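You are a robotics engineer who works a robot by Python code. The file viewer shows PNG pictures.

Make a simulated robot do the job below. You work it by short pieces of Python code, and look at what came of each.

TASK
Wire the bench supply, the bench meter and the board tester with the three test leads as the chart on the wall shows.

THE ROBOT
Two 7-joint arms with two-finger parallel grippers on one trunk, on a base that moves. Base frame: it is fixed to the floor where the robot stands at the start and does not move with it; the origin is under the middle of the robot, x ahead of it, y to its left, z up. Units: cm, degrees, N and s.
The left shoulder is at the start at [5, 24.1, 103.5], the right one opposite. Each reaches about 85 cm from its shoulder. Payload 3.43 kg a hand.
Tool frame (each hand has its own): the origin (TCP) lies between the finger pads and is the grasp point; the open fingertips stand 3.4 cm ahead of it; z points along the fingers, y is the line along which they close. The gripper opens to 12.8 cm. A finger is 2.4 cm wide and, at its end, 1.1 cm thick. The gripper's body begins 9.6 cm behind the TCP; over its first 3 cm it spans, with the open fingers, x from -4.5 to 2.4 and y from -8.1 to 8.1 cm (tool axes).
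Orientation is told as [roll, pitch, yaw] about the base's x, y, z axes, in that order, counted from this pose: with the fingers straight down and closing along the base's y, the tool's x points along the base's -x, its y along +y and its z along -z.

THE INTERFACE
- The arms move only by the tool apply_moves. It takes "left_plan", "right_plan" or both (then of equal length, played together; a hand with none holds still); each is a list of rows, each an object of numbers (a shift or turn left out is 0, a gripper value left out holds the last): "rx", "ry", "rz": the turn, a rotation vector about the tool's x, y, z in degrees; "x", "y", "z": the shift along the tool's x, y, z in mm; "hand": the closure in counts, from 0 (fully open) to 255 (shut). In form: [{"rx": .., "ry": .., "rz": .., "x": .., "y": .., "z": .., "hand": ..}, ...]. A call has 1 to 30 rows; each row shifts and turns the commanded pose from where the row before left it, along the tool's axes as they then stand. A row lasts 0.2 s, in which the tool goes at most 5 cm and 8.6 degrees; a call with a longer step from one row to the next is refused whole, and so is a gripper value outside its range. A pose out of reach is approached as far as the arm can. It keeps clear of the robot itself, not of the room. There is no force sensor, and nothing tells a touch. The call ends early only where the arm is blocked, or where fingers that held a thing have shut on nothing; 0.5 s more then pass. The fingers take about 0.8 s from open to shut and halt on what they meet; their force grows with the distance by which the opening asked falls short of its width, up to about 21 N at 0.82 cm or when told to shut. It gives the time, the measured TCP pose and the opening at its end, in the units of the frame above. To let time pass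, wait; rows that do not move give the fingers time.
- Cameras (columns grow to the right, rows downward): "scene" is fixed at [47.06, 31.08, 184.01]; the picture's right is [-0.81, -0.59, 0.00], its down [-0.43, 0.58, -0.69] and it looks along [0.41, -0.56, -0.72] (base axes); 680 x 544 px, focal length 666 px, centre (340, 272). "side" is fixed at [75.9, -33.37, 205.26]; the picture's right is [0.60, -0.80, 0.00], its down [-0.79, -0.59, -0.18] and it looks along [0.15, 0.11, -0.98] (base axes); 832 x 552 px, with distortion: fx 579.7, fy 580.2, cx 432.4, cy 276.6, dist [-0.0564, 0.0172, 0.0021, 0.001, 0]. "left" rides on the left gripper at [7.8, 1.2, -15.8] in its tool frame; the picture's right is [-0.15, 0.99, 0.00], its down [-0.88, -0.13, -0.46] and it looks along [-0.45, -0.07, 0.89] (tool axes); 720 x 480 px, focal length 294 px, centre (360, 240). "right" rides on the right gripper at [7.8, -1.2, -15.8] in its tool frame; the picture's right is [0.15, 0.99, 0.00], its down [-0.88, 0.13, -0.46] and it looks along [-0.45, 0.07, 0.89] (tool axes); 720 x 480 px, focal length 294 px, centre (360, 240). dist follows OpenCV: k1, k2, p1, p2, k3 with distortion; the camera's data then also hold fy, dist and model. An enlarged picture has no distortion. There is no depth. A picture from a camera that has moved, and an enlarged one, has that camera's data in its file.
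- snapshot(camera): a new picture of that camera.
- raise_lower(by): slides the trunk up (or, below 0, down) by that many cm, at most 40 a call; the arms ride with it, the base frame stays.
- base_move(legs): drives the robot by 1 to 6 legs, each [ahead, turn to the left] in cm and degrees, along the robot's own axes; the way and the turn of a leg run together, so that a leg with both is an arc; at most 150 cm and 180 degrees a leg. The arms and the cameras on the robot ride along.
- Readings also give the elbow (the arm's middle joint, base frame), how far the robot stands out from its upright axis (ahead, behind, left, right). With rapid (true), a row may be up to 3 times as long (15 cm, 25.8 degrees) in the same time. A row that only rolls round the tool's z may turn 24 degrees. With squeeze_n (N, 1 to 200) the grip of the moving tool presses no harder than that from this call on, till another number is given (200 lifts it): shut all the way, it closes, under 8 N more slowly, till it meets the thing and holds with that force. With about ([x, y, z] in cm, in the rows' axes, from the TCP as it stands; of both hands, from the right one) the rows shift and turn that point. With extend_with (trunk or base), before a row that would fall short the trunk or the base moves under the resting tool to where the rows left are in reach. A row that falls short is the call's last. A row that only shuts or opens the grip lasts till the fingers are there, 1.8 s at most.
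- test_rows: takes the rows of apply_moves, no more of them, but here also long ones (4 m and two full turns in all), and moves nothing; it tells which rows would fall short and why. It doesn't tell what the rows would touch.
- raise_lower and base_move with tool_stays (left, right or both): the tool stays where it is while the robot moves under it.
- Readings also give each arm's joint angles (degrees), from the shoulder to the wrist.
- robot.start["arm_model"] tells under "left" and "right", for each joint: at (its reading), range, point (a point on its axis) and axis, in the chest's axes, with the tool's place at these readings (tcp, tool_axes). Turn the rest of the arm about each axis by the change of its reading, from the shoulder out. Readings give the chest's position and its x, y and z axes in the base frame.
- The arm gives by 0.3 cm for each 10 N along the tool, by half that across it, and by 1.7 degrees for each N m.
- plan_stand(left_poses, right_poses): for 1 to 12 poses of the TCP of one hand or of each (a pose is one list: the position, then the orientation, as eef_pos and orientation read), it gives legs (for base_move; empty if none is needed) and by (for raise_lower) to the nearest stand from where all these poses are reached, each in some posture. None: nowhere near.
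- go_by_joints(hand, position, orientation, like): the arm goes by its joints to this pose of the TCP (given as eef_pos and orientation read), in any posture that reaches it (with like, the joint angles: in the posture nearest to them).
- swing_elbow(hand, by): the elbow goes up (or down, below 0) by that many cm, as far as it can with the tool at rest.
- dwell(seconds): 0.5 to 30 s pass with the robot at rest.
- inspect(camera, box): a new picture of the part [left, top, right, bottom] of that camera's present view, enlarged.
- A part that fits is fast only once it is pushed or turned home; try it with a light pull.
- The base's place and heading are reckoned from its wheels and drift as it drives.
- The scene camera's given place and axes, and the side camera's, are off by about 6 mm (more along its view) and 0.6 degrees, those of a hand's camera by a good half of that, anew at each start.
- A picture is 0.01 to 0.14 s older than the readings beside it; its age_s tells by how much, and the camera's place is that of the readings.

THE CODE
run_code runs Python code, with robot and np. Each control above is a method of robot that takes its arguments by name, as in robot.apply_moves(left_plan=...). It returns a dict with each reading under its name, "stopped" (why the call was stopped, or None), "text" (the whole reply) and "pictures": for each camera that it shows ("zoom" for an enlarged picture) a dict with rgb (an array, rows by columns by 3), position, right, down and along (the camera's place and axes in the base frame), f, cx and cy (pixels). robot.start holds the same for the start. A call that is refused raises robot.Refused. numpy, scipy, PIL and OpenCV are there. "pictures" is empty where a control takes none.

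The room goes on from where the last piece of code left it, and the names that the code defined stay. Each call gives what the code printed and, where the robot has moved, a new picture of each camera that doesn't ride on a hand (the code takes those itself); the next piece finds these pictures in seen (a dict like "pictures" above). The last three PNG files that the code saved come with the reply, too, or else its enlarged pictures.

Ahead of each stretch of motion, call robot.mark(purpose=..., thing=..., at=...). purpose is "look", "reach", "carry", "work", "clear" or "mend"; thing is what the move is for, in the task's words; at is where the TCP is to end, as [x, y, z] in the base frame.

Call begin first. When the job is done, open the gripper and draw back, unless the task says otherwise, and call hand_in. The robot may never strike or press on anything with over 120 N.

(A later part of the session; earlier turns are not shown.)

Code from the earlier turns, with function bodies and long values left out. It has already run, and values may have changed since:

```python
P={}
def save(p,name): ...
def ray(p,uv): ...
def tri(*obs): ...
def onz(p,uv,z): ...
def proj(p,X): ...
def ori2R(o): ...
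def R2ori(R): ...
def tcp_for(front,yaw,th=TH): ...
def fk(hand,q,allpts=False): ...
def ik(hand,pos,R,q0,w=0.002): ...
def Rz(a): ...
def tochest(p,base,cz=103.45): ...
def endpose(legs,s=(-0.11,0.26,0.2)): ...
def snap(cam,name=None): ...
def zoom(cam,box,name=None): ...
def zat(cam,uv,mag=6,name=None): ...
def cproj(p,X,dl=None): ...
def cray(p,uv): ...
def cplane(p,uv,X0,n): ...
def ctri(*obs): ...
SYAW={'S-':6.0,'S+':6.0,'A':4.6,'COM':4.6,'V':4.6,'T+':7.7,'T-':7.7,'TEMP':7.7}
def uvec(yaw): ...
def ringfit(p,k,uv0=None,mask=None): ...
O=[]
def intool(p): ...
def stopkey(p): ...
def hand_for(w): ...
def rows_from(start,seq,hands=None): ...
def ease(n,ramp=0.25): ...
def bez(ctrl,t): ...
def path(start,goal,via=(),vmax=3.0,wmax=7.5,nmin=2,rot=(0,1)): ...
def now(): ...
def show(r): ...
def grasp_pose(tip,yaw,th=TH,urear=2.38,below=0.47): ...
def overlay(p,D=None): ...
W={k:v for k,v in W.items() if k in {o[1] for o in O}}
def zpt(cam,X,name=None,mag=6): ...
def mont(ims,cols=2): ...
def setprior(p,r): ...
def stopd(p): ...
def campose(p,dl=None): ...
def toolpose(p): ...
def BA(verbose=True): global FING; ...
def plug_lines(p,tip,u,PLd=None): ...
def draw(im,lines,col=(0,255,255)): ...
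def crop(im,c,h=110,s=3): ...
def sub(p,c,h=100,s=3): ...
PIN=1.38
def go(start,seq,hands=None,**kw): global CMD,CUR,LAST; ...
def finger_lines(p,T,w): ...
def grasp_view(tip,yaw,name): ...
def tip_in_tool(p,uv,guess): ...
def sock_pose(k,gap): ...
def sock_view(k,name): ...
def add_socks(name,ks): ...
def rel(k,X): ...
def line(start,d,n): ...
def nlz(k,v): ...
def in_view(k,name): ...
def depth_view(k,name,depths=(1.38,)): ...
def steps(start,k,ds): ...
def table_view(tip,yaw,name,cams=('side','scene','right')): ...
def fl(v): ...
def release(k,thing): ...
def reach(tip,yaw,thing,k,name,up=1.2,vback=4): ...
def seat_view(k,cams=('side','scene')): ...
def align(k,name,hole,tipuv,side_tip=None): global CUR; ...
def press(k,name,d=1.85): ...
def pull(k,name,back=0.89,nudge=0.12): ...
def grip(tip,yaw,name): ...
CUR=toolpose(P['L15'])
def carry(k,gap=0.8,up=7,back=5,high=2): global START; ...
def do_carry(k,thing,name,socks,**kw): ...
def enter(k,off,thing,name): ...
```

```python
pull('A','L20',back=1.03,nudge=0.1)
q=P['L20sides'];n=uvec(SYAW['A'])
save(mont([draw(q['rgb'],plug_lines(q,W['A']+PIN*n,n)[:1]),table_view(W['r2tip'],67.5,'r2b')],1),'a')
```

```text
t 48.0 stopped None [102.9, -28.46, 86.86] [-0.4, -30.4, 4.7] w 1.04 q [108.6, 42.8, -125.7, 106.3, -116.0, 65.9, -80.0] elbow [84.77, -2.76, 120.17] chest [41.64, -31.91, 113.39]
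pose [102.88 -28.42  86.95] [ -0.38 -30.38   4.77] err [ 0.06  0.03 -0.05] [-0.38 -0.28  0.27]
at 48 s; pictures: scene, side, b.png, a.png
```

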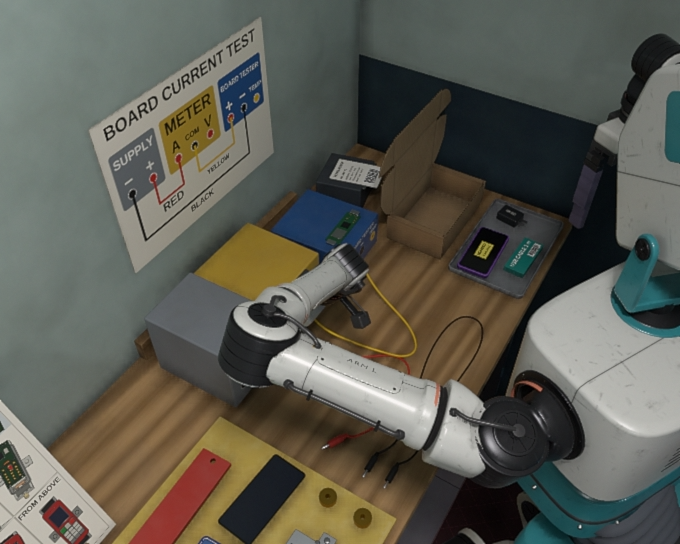

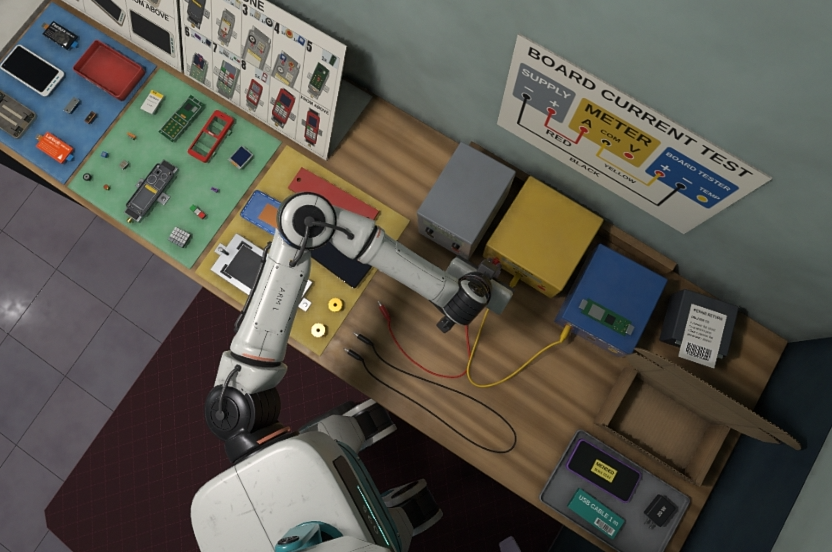

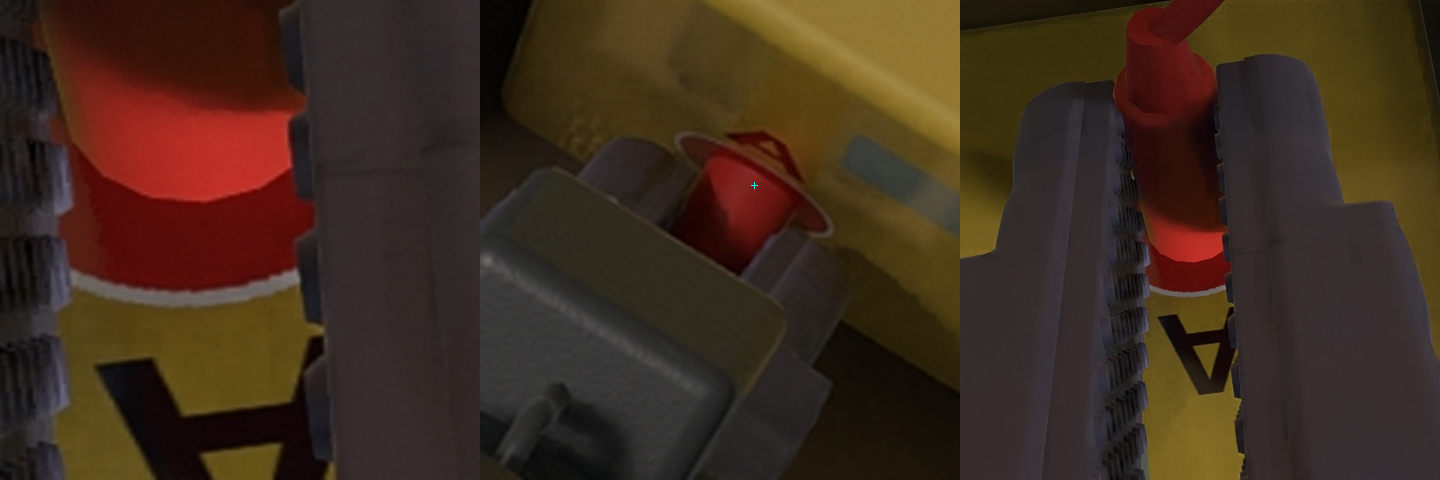

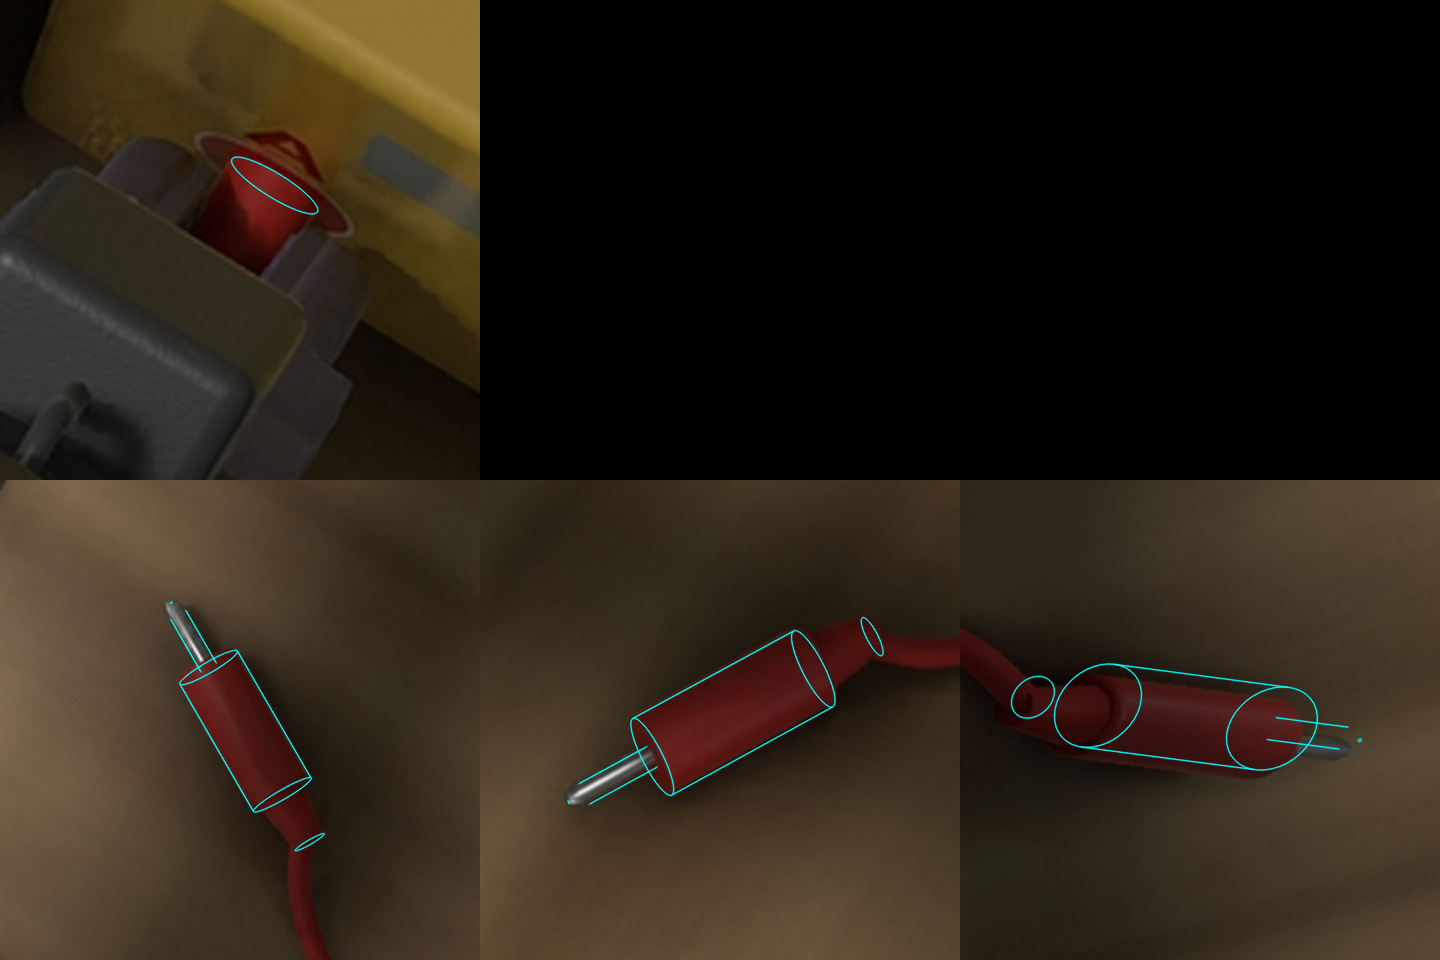

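```python
r=release('A','red test lead plug in bench meter A')
if not r['stopped']:
    reach(W['r2tip'],67.5,'red test lead, second plug','A','L21',vback=7)
save(seat_view('A'),'b')
```

```text
t 49.7 stopped None [100.46, -28.56, 89.43] [-0.3, -30.1, 4.2] w 3.04 q [111.9, 44.1, -124.4, 112.0, -114.1, 69.7, -78.7] elbow [84.19, -1.69, 121.1] chest [41.6, -31.9, 113.39]
pose [100.46 -28.63  89.37] [ -0.24 -30.07   4.19] err [-0.17 -0.02 -0.02] [-0.24  0.04 -0.31]
11 every row is in reach
t 52.4 stopped None [82.26, -16.97, 84.77] [-0.4, -29.7, 67.5] w 3.04 q [106.3, 44.6, -126.9, 132.5, -100.5, 93.4, -2.6] elbow [84.66, -1.81, 118.63] chest [41.59, -31.91, 113.39]
pose [ 82.25 -17.02  84.81] [ -0.37 -29.76  67.45] err [-0.12 -0.08 -0.07] [-0.37  0.24 -0.05]
at 52 s; pictures: scene, side, a.png, b.png
```

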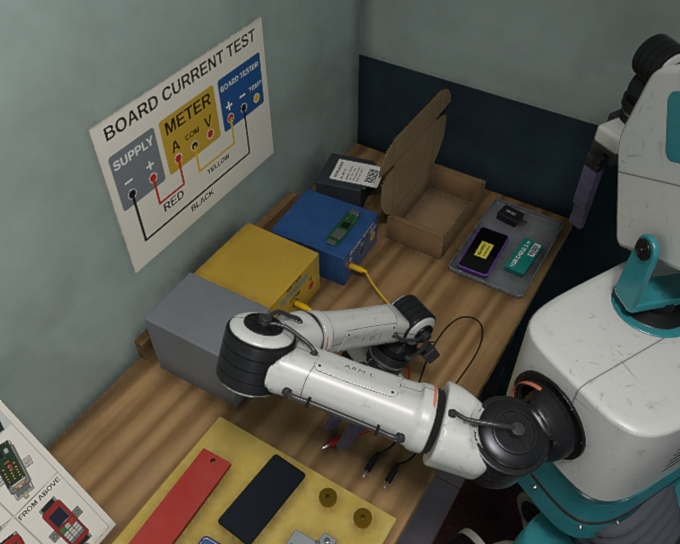

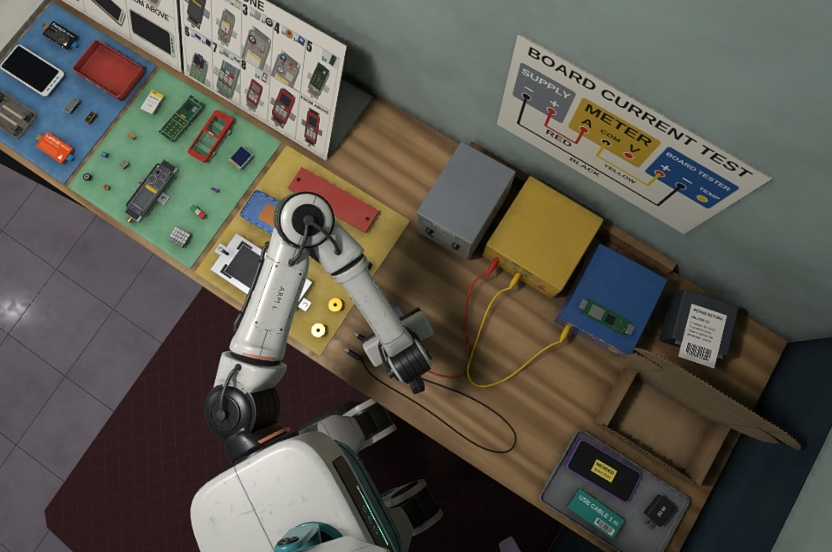

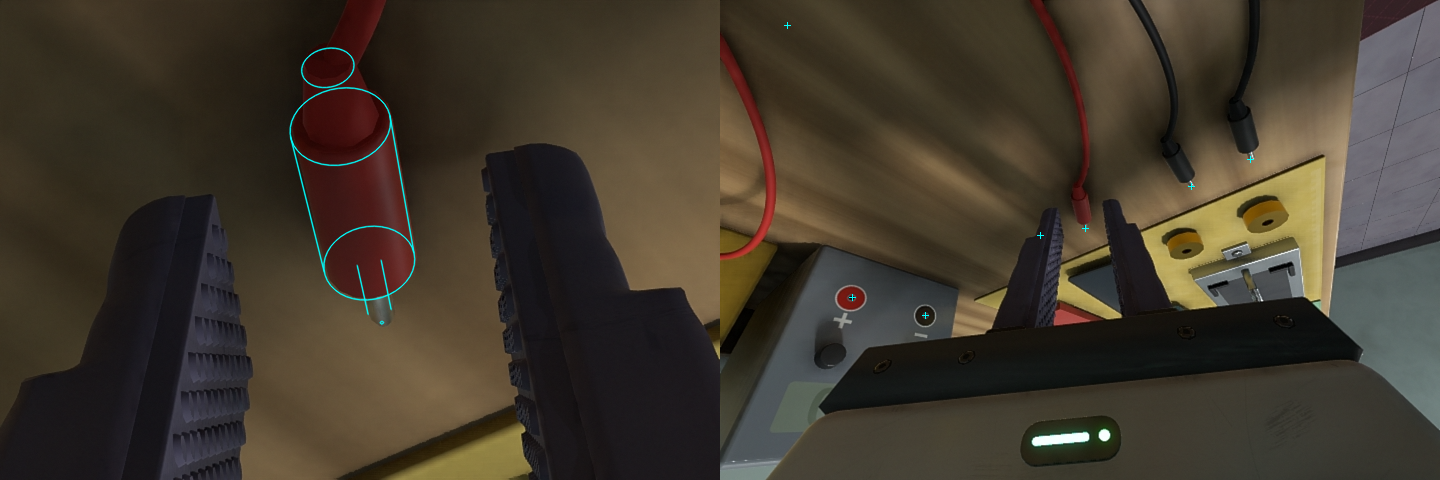

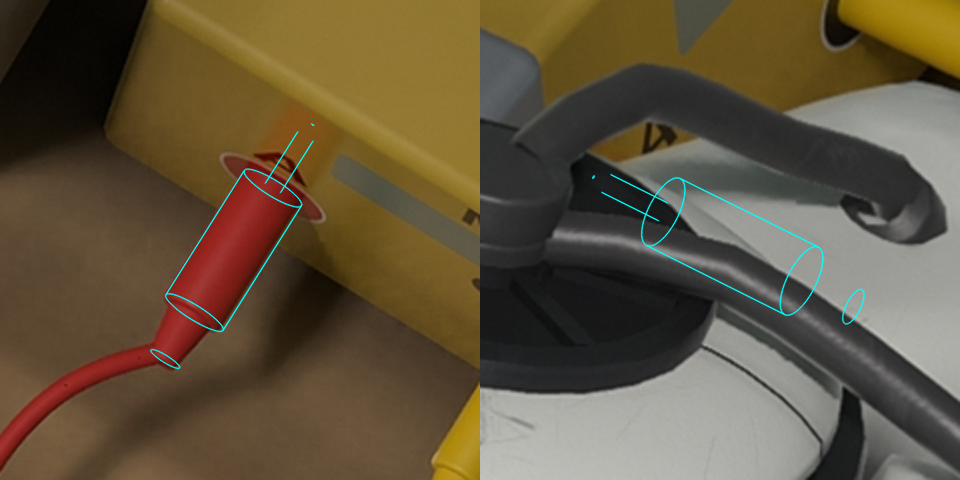

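```python
add_socks('L21',['S+','S-'])
O.append(('L21z','r2tip',np.array([382,321.5]),2.0))
BA(False)
CUR=toolpose(P['L21'])
grip(W['r2tip'],67.5,'L22')
kn=ctri((P['L0s'],(334,316)),(P['R0s'],(495,292)));print('knob face',rel('S+',kn[0]),kn[1])
```

```text
S+ [356.77 240.47] [-0.06  0.04  1.05] True
S- [356.72 238.41] [-0.05  0.03  1.05] True
rms 0.31323623669548 []
from [ 82.31 -16.95  84.82] to [ 82.35 -16.97  83.69]
t 53.8 stopped None [82.3, -16.77, 83.82] [-0.4, -29.7, 67.4] w 1.07 q [104.9, 44.4, -127.6, 131.8, -102.1, 92.7, -2.4] elbow [84.97, -2.12, 118.1] chest [41.59, -31.9, 113.38]
pose [ 82.31 -16.87  83.78] [ -0.35 -29.72  67.42] err [-0.04  0.1   0.09] [-0.35  0.28 -0.08]
tip in tool [-2.3  -0.04  4.97]
knob face [-0.52  0.12  4.39] [0.03 0.03]
at 54 s; pictures: scene, side, a.png
```

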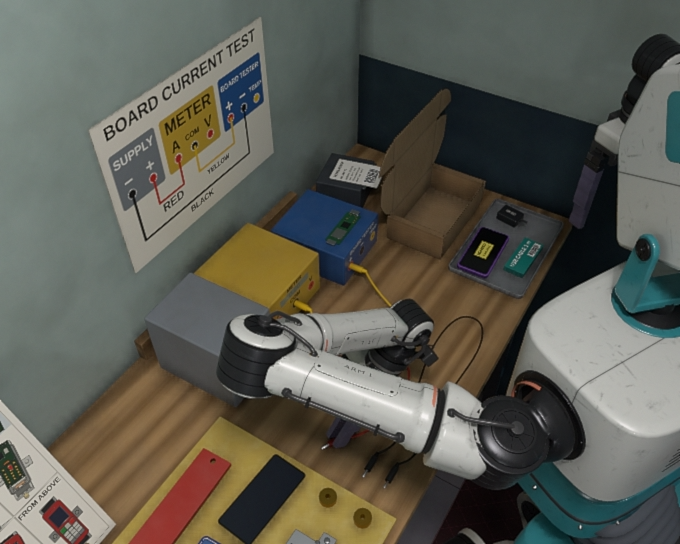

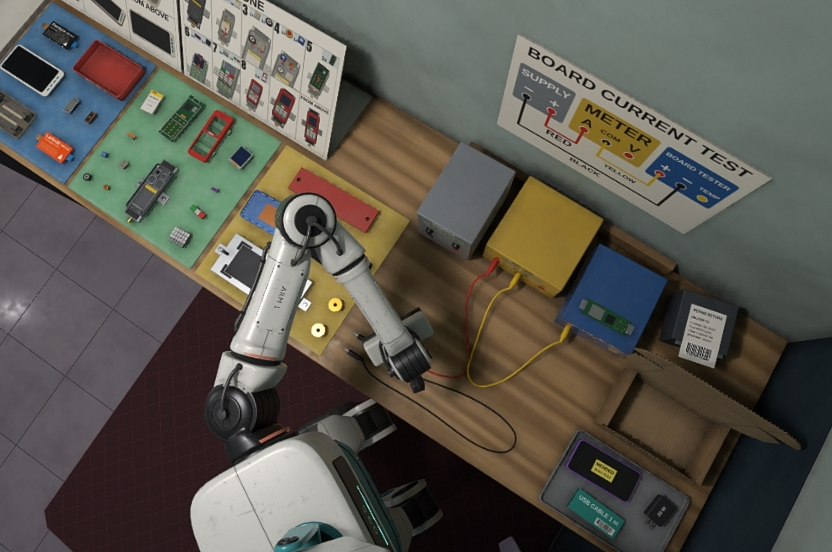

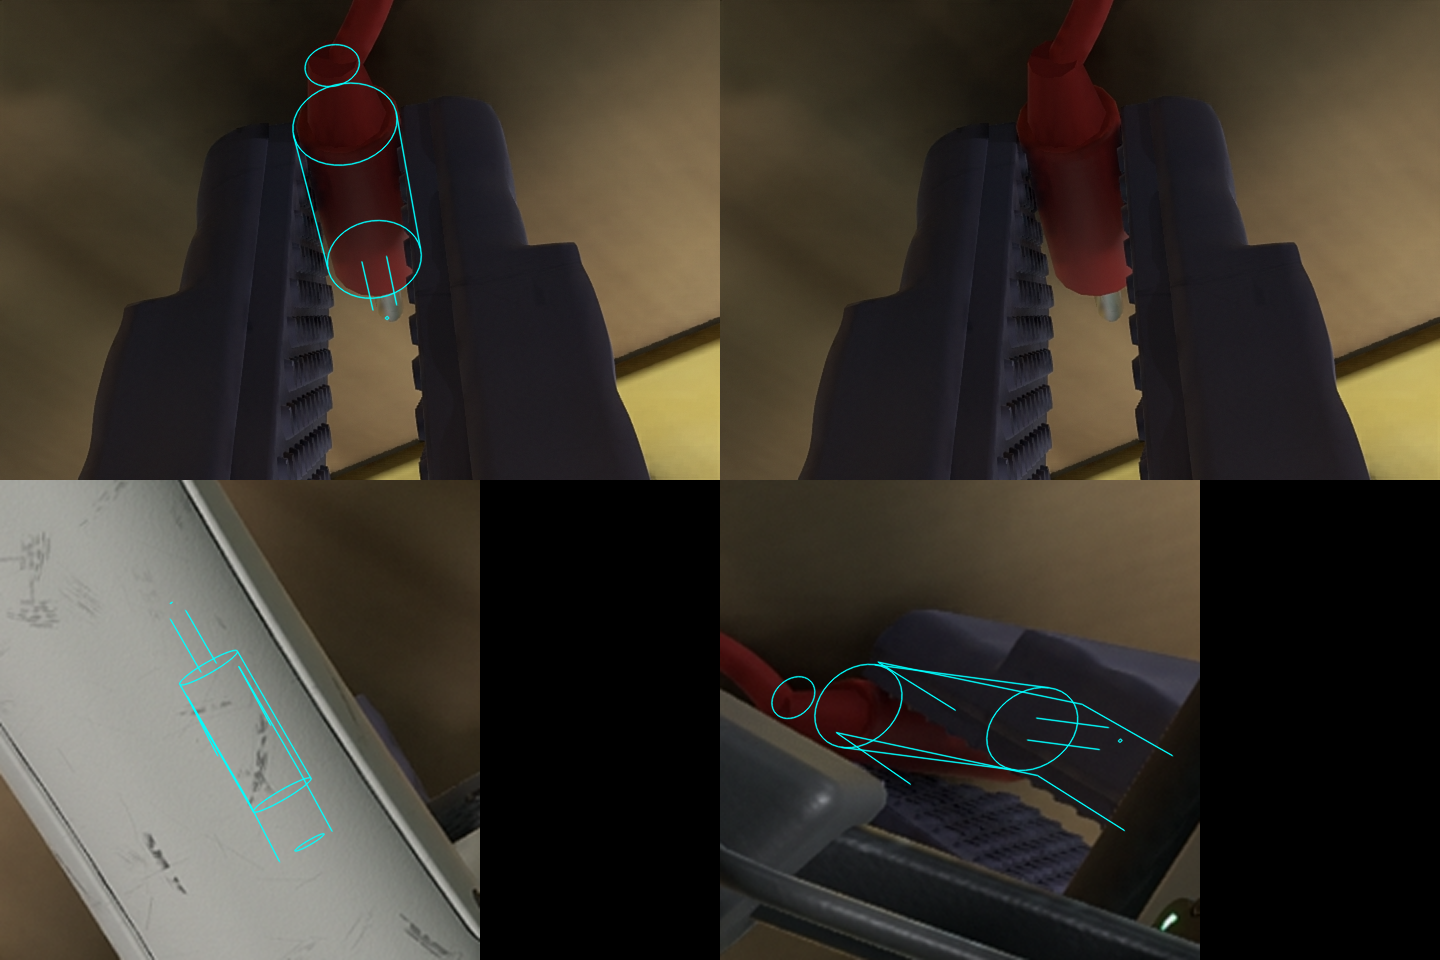

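```python
TIP=tip_in_tool(P['L22'],(393,318.5),CUR[1].T@(W['r2tip']-CUR[0]));PITCH=R2ori(CUR[1])[1];print(TIP,PITCH)
do_carry('S+','red test lead plug to bench supply +','L23',['V','S-'],back=5,up=6)
```

```text
[-2.32  0.04  4.96] -29.724062827034217
11 every row is in reach
t 56.5 stopped None [97.37, -20.41, 87.21] [-0.3, -29.9, 6.2] w 1.08 q [109.7, 61.2, -125.2, 124.3, -123.7, 72.6, -79.7] elbow [80.85, 6.06, 117.97] chest [41.59, -31.91, 113.37]
pose [ 97.41 -20.47  87.16] [ -0.3  -29.91   6.16] err [0.04 0.03 0.03] [-0.3  -0.18 -0.07]
tip-socket (n,l,z) [-0.75 -0.01  0.05]
V [367.04 243.74] [0.16 0.09 1.07] True
S- [367.7  242.74] [0.11 0.05 1.05] True
at 56 s; pictures: scene, side, a.png, b.png
```

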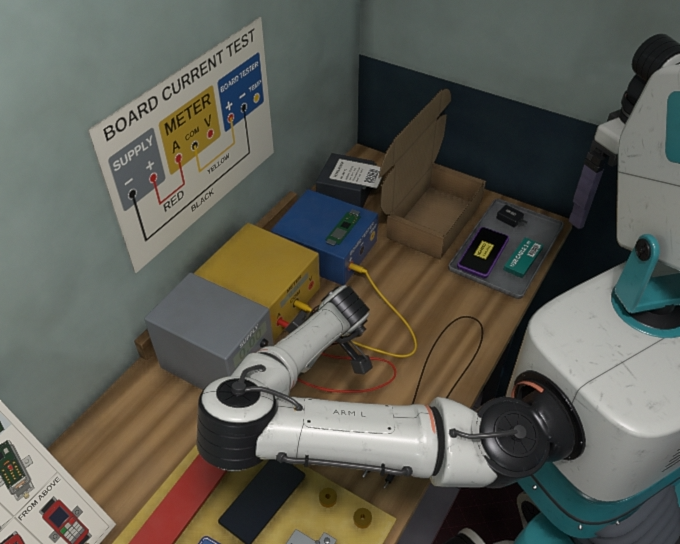

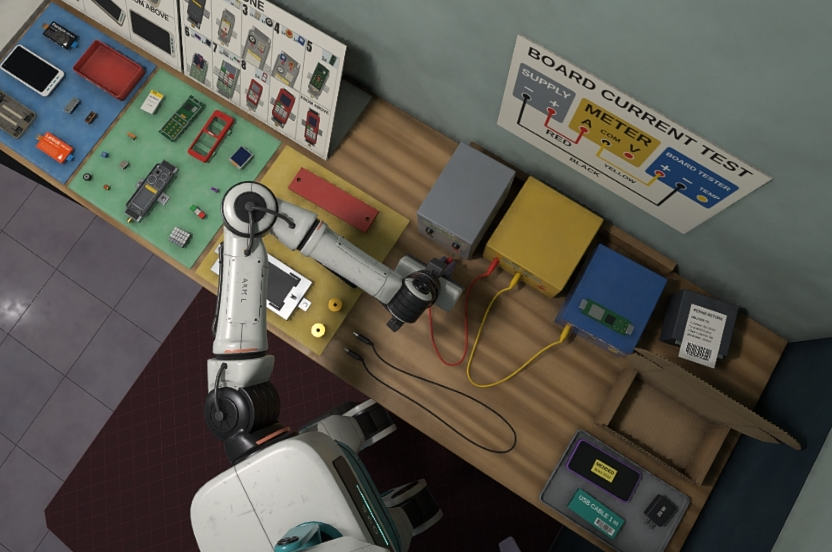

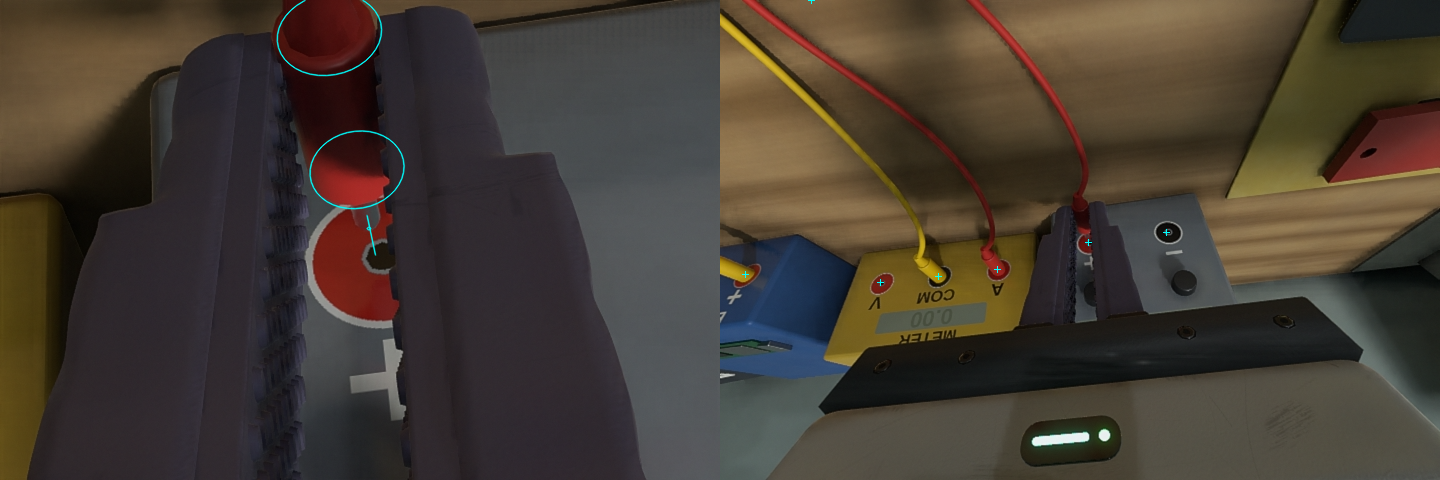

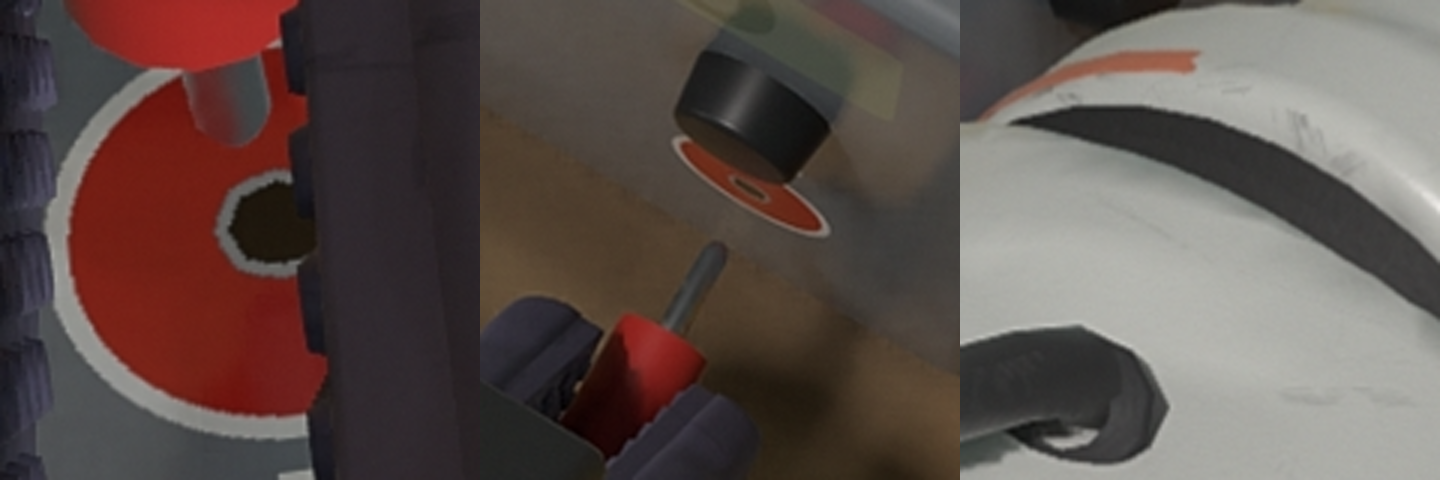

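```python
off=align('S+','L23',(281,222),(238,139),(242,242))
```

```text
rms 0.33475480038289096 []
model [-0.79 -0.11  0.02] [-2.32  0.04  4.96]
tri [-0.76 -0.07  0.01] [0.04 0.04]
at 56 s; pictures: a.png
```

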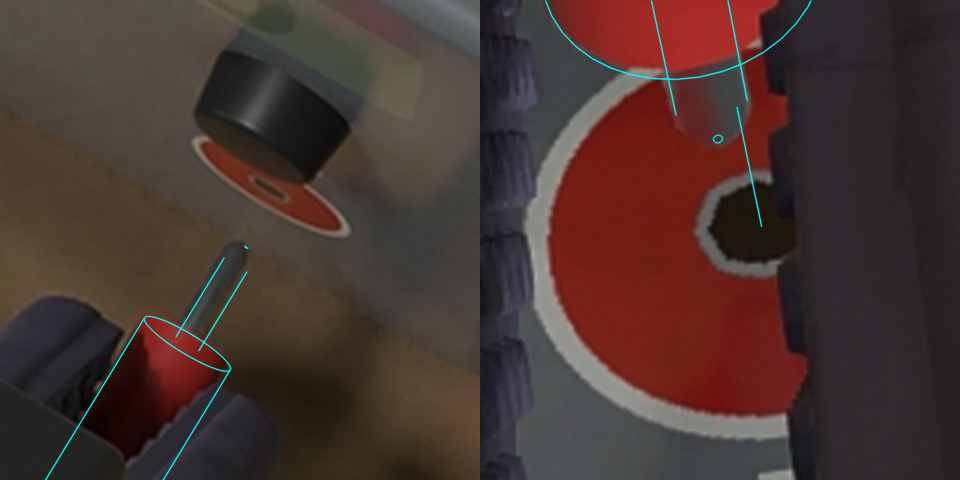

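```python
enter('S+',[-0.78,-0.11,0.02],'red test lead plug into bench supply +','L24')
```

```text
t 57.5 stopped None [98.3, -20.36, 87.16] [-0.2, -29.8, 6.2] w 1.08 q [107.1, 62.0, -121.8, 122.3, -123.4, 73.0, -82.3] elbow [80.37, 6.34, 117.22] chest [41.63, -31.83, 113.44]
pose [ 98.29 -20.32  87.1 ] [ -0.16 -29.77   6.17] err [-0.17  0.01 -0.  ] [-0.16 -0.05 -0.06]
at 58 s; pictures: scene, side, b.png
```

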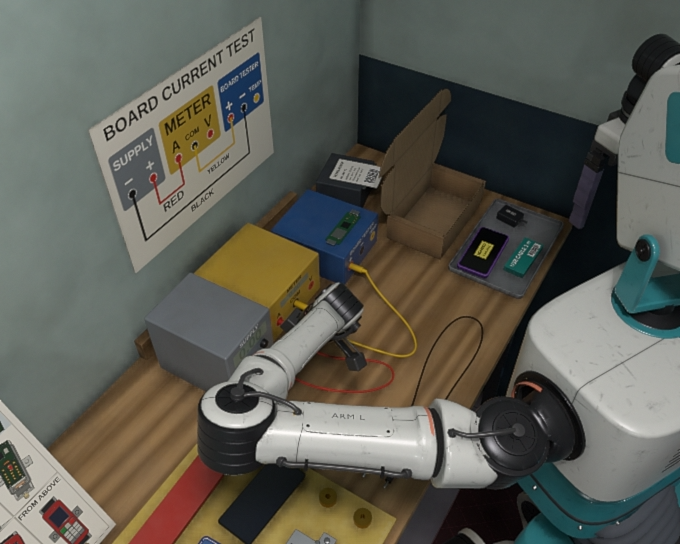

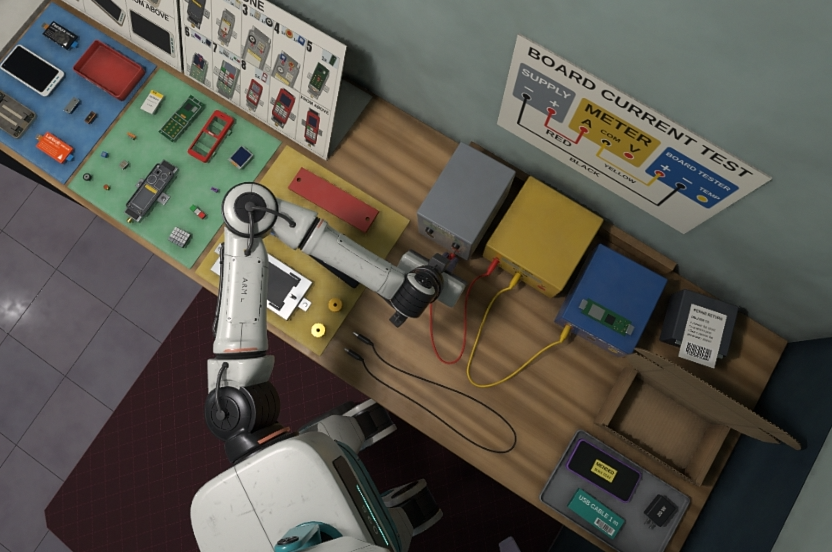

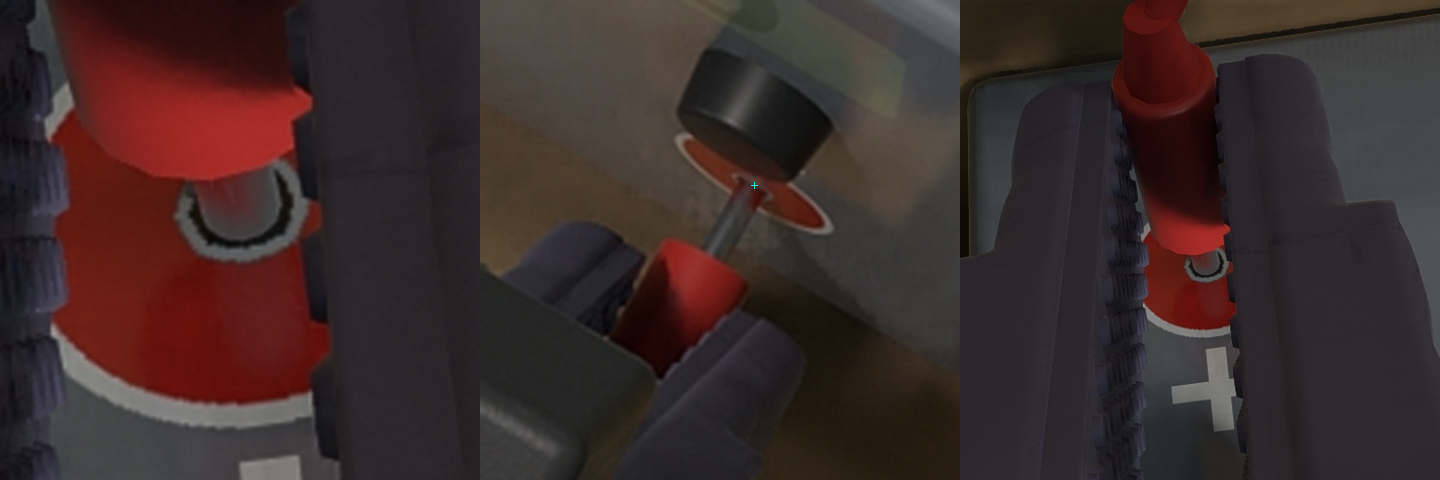

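```python
press('S+','L25',d=2.05)
q=P['L25sides'];n=uvec(SYAW['S+'])
save(draw(q['rgb'],plug_lines(q,W['S+']+PIN*n,n)[:1]),'a')
```

```text
t 59.1 stopped None [99.71, -20.11, 87.03] [-0.2, -28.5, 5.9] w 1.11 q [106.8, 61.7, -121.2, 118.4, -120.6, 71.2, -86.4] elbow [80.79, 6.11, 117.39] chest [41.27, -31.81, 113.42]
pose [ 99.73 -20.17  87.06] [ -0.19 -28.39   5.93] err [-0.77 -0.13 -0.04] [-0.19  1.33 -0.29]
at 59 s; pictures: scene, side, b.png, a.png
```

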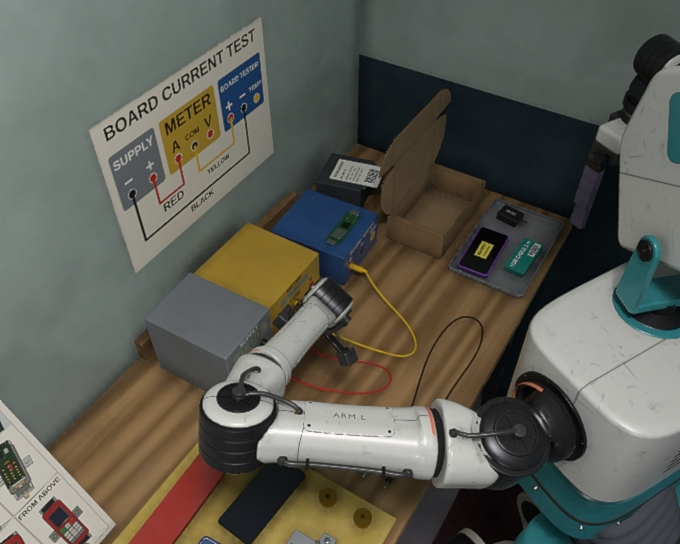

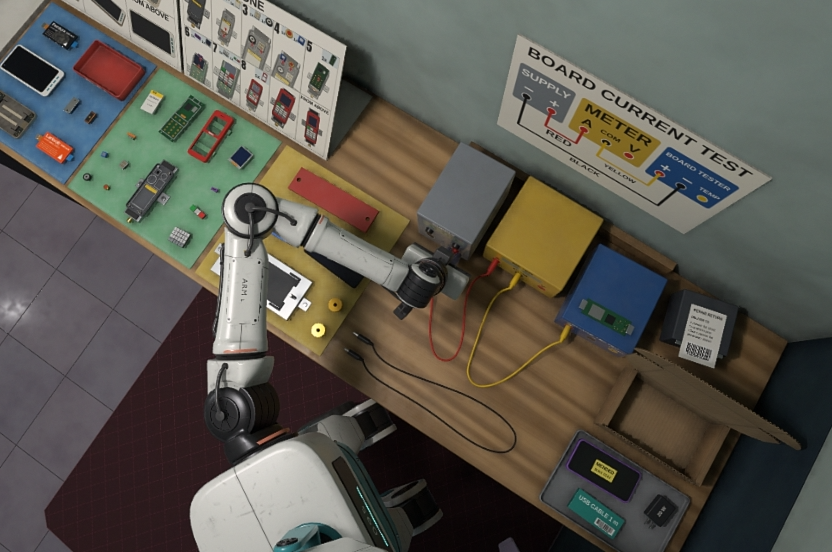

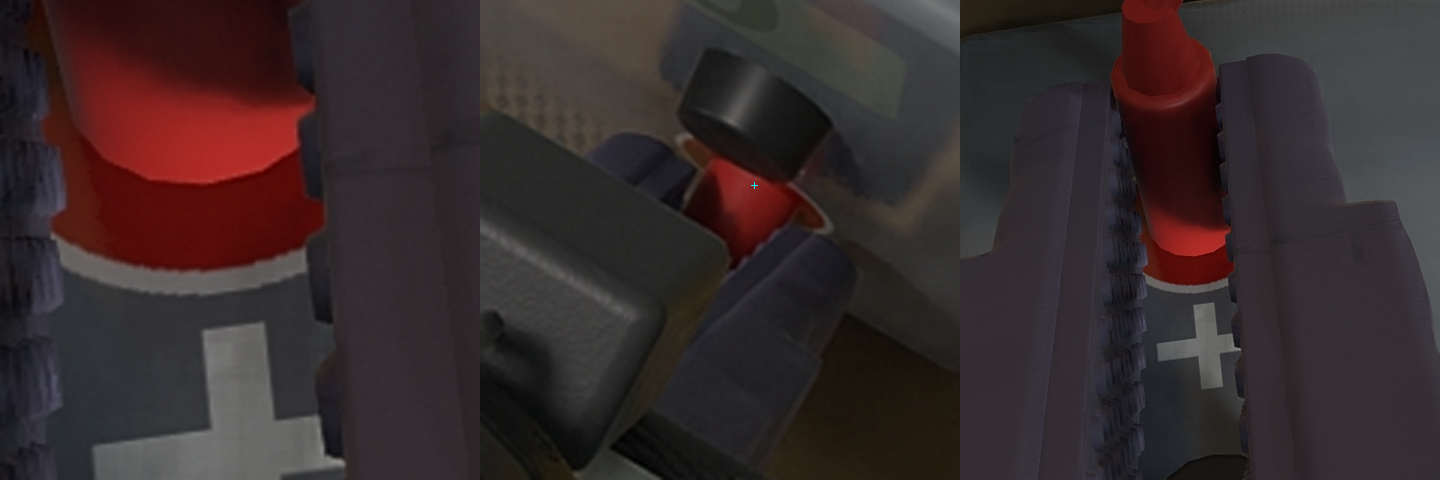

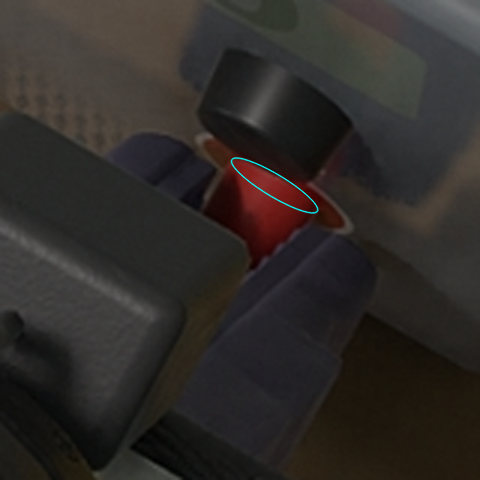

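```python
pull('S+','L26',back=1.08,nudge=0.08)
save(mont([table_view(W['k1tip'],96.3,'k1a'),table_view(W['k2tip'],96.3,'k2a')],1),'a')
save(zoom('side',[320,220,660,470]),'c')
```

```text
t 60.4 stopped None [99.58, -20.15, 87.08] [-0.4, -30.0, 6.3] w 1.1 q [106.5, 62.1, -121.3, 120.2, -123.4, 71.9, -84.0] elbow [80.81, 6.24, 117.0] chest [41.6, -31.98, 113.42]
pose [ 99.62 -20.13  87.15] [ -0.3  -30.04   6.25] err [0.19 0.09 0.05] [-0.3  -0.32  0.03]
at 60 s; pictures: scene, side, b.png, a.png, c.png
```

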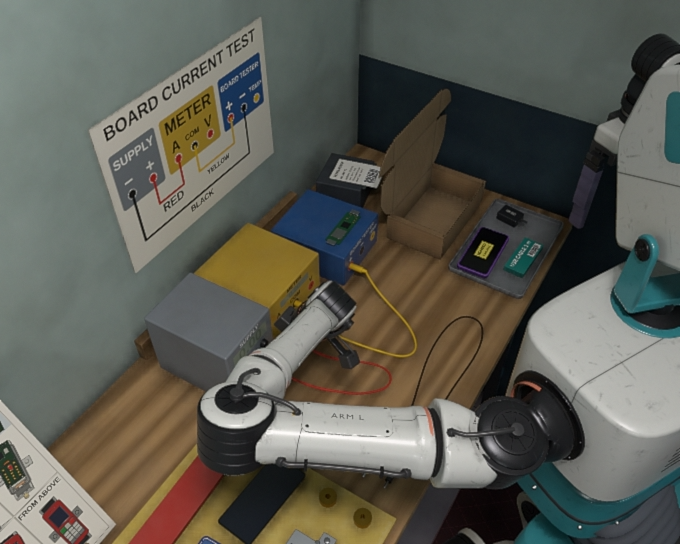

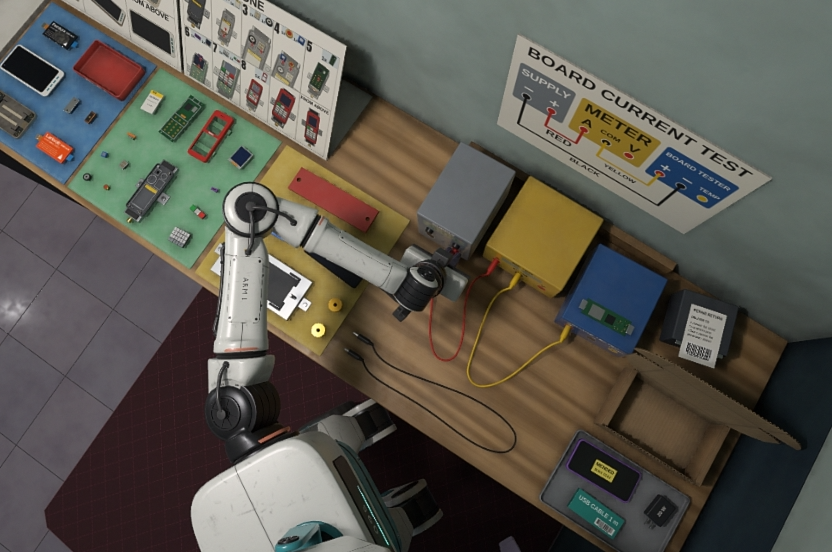

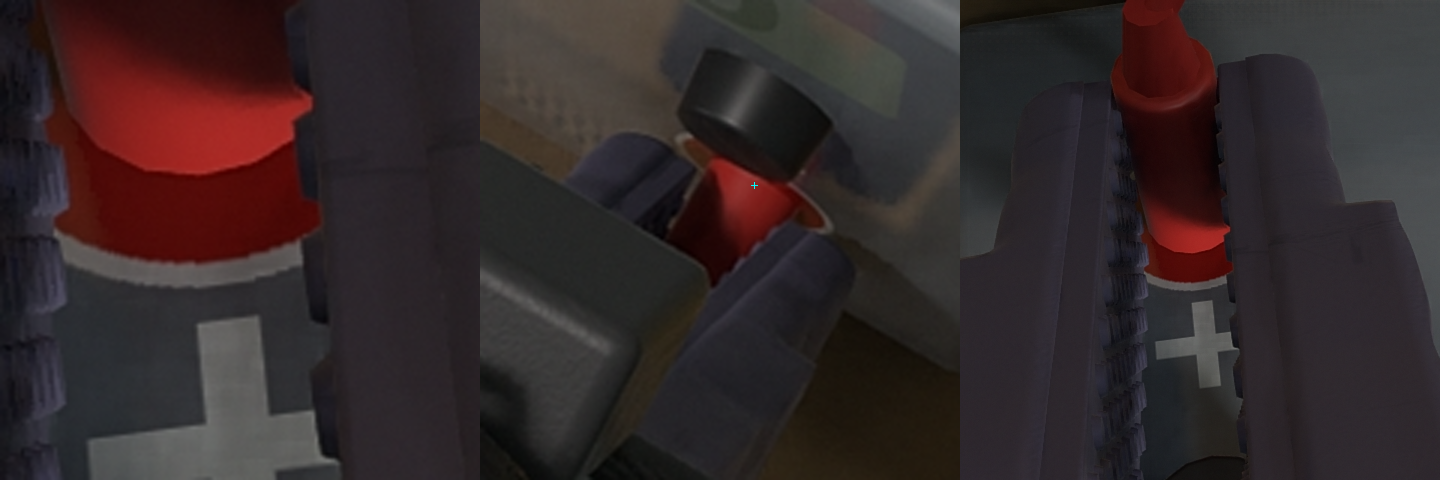

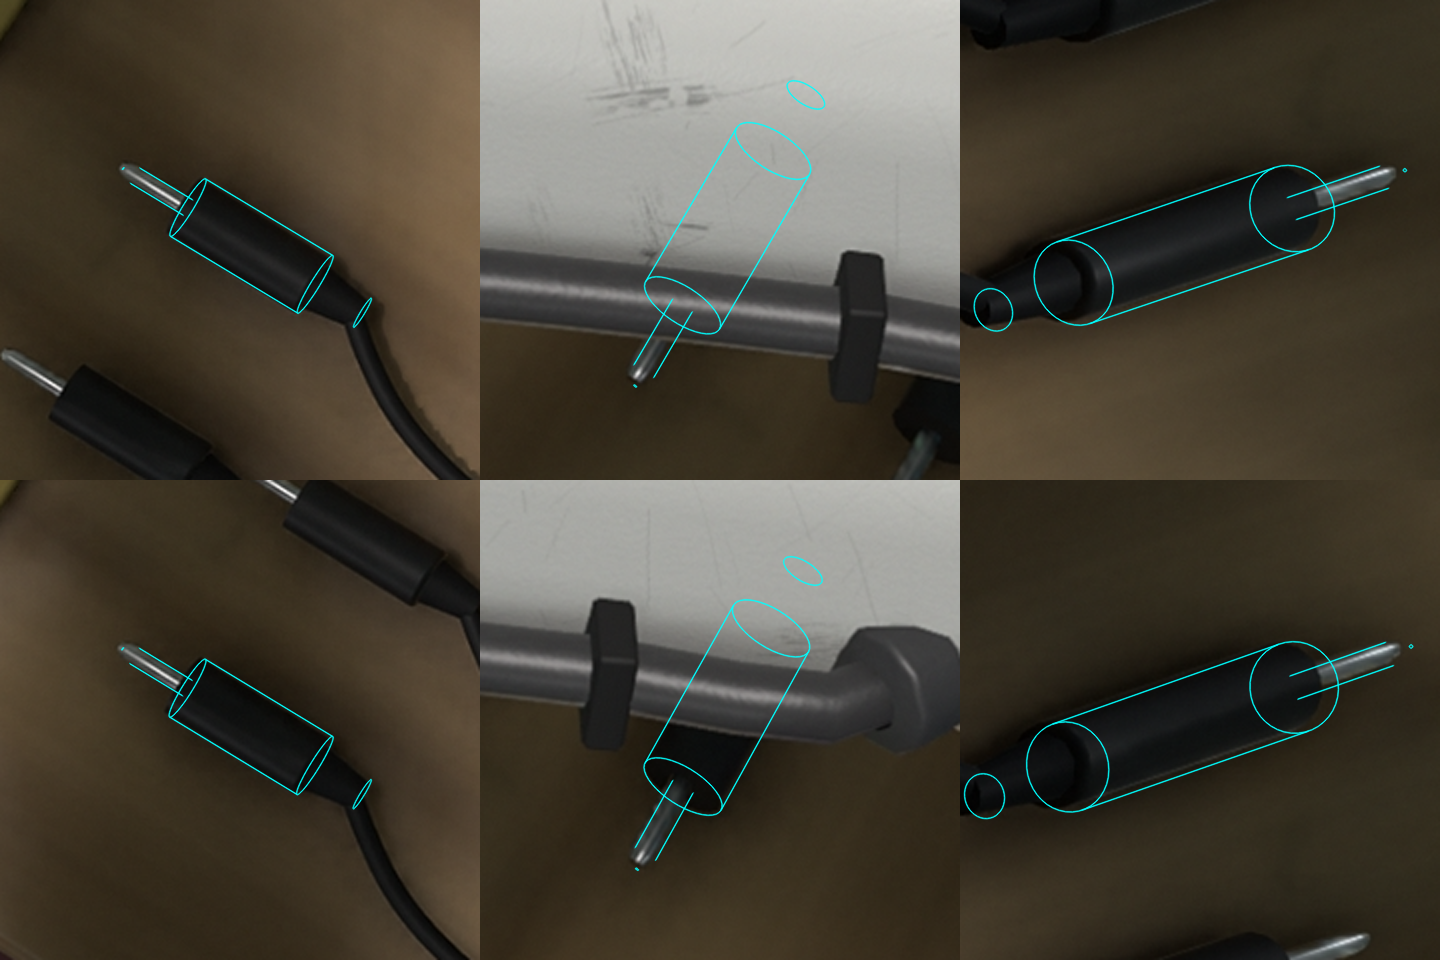

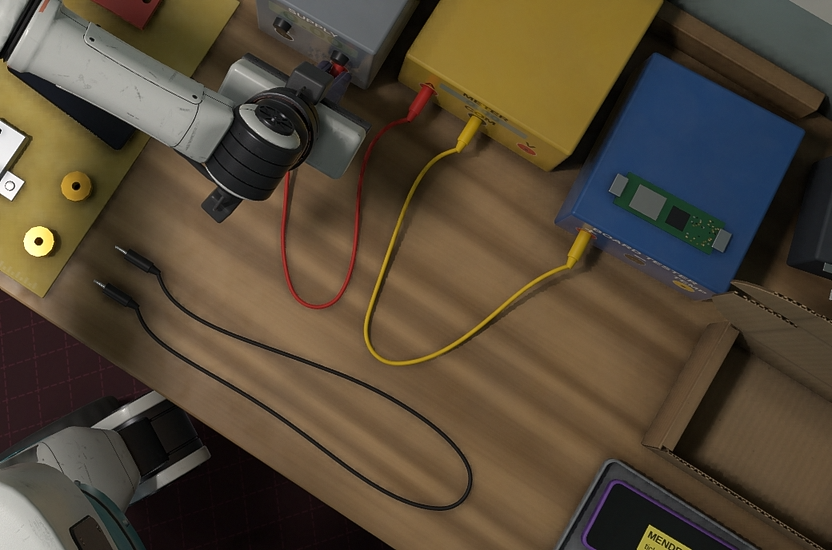

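```python
r=release('S+','red test lead plug in bench supply +')
if not r['stopped']:
    reach(W['k1tip'],96.3,'black test lead, first plug','S+','L27',vback=4)
save(seat_view('S+'),'b')
```

```text
t 62.1 stopped None [97.22, -20.42, 89.33] [0.1, -29.9, 6.0] w 2.98 q [109.4, 63.2, -119.5, 125.4, -120.6, 77.0, -83.0] elbow [80.34, 7.18, 117.69] chest [41.56, -31.88, 113.25]
pose [ 97.25 -20.37  89.41] [  0.06 -29.92   6.06] err [ 0.01  0.08 -0.09] [ 0.06 -0.19 -0.17]
16 every row is in reach
t 65.6 stopped None [76.0, -16.91, 84.75] [0.0, -29.9, 96.2] w 2.98 q [98.8, 45.5, -118.4, 131.9, -87.6, 96.6, 24.7] elbow [85.02, -1.47, 116.14] chest [41.6, -31.76, 113.47]
pose [ 75.98 -16.91  84.76] [ -0.03 -29.86  96.17] err [ 0.08  0.29 -0.11] [-0.03  0.14 -0.13]
at 66 s; pictures: scene, side, a.png, b.png
```

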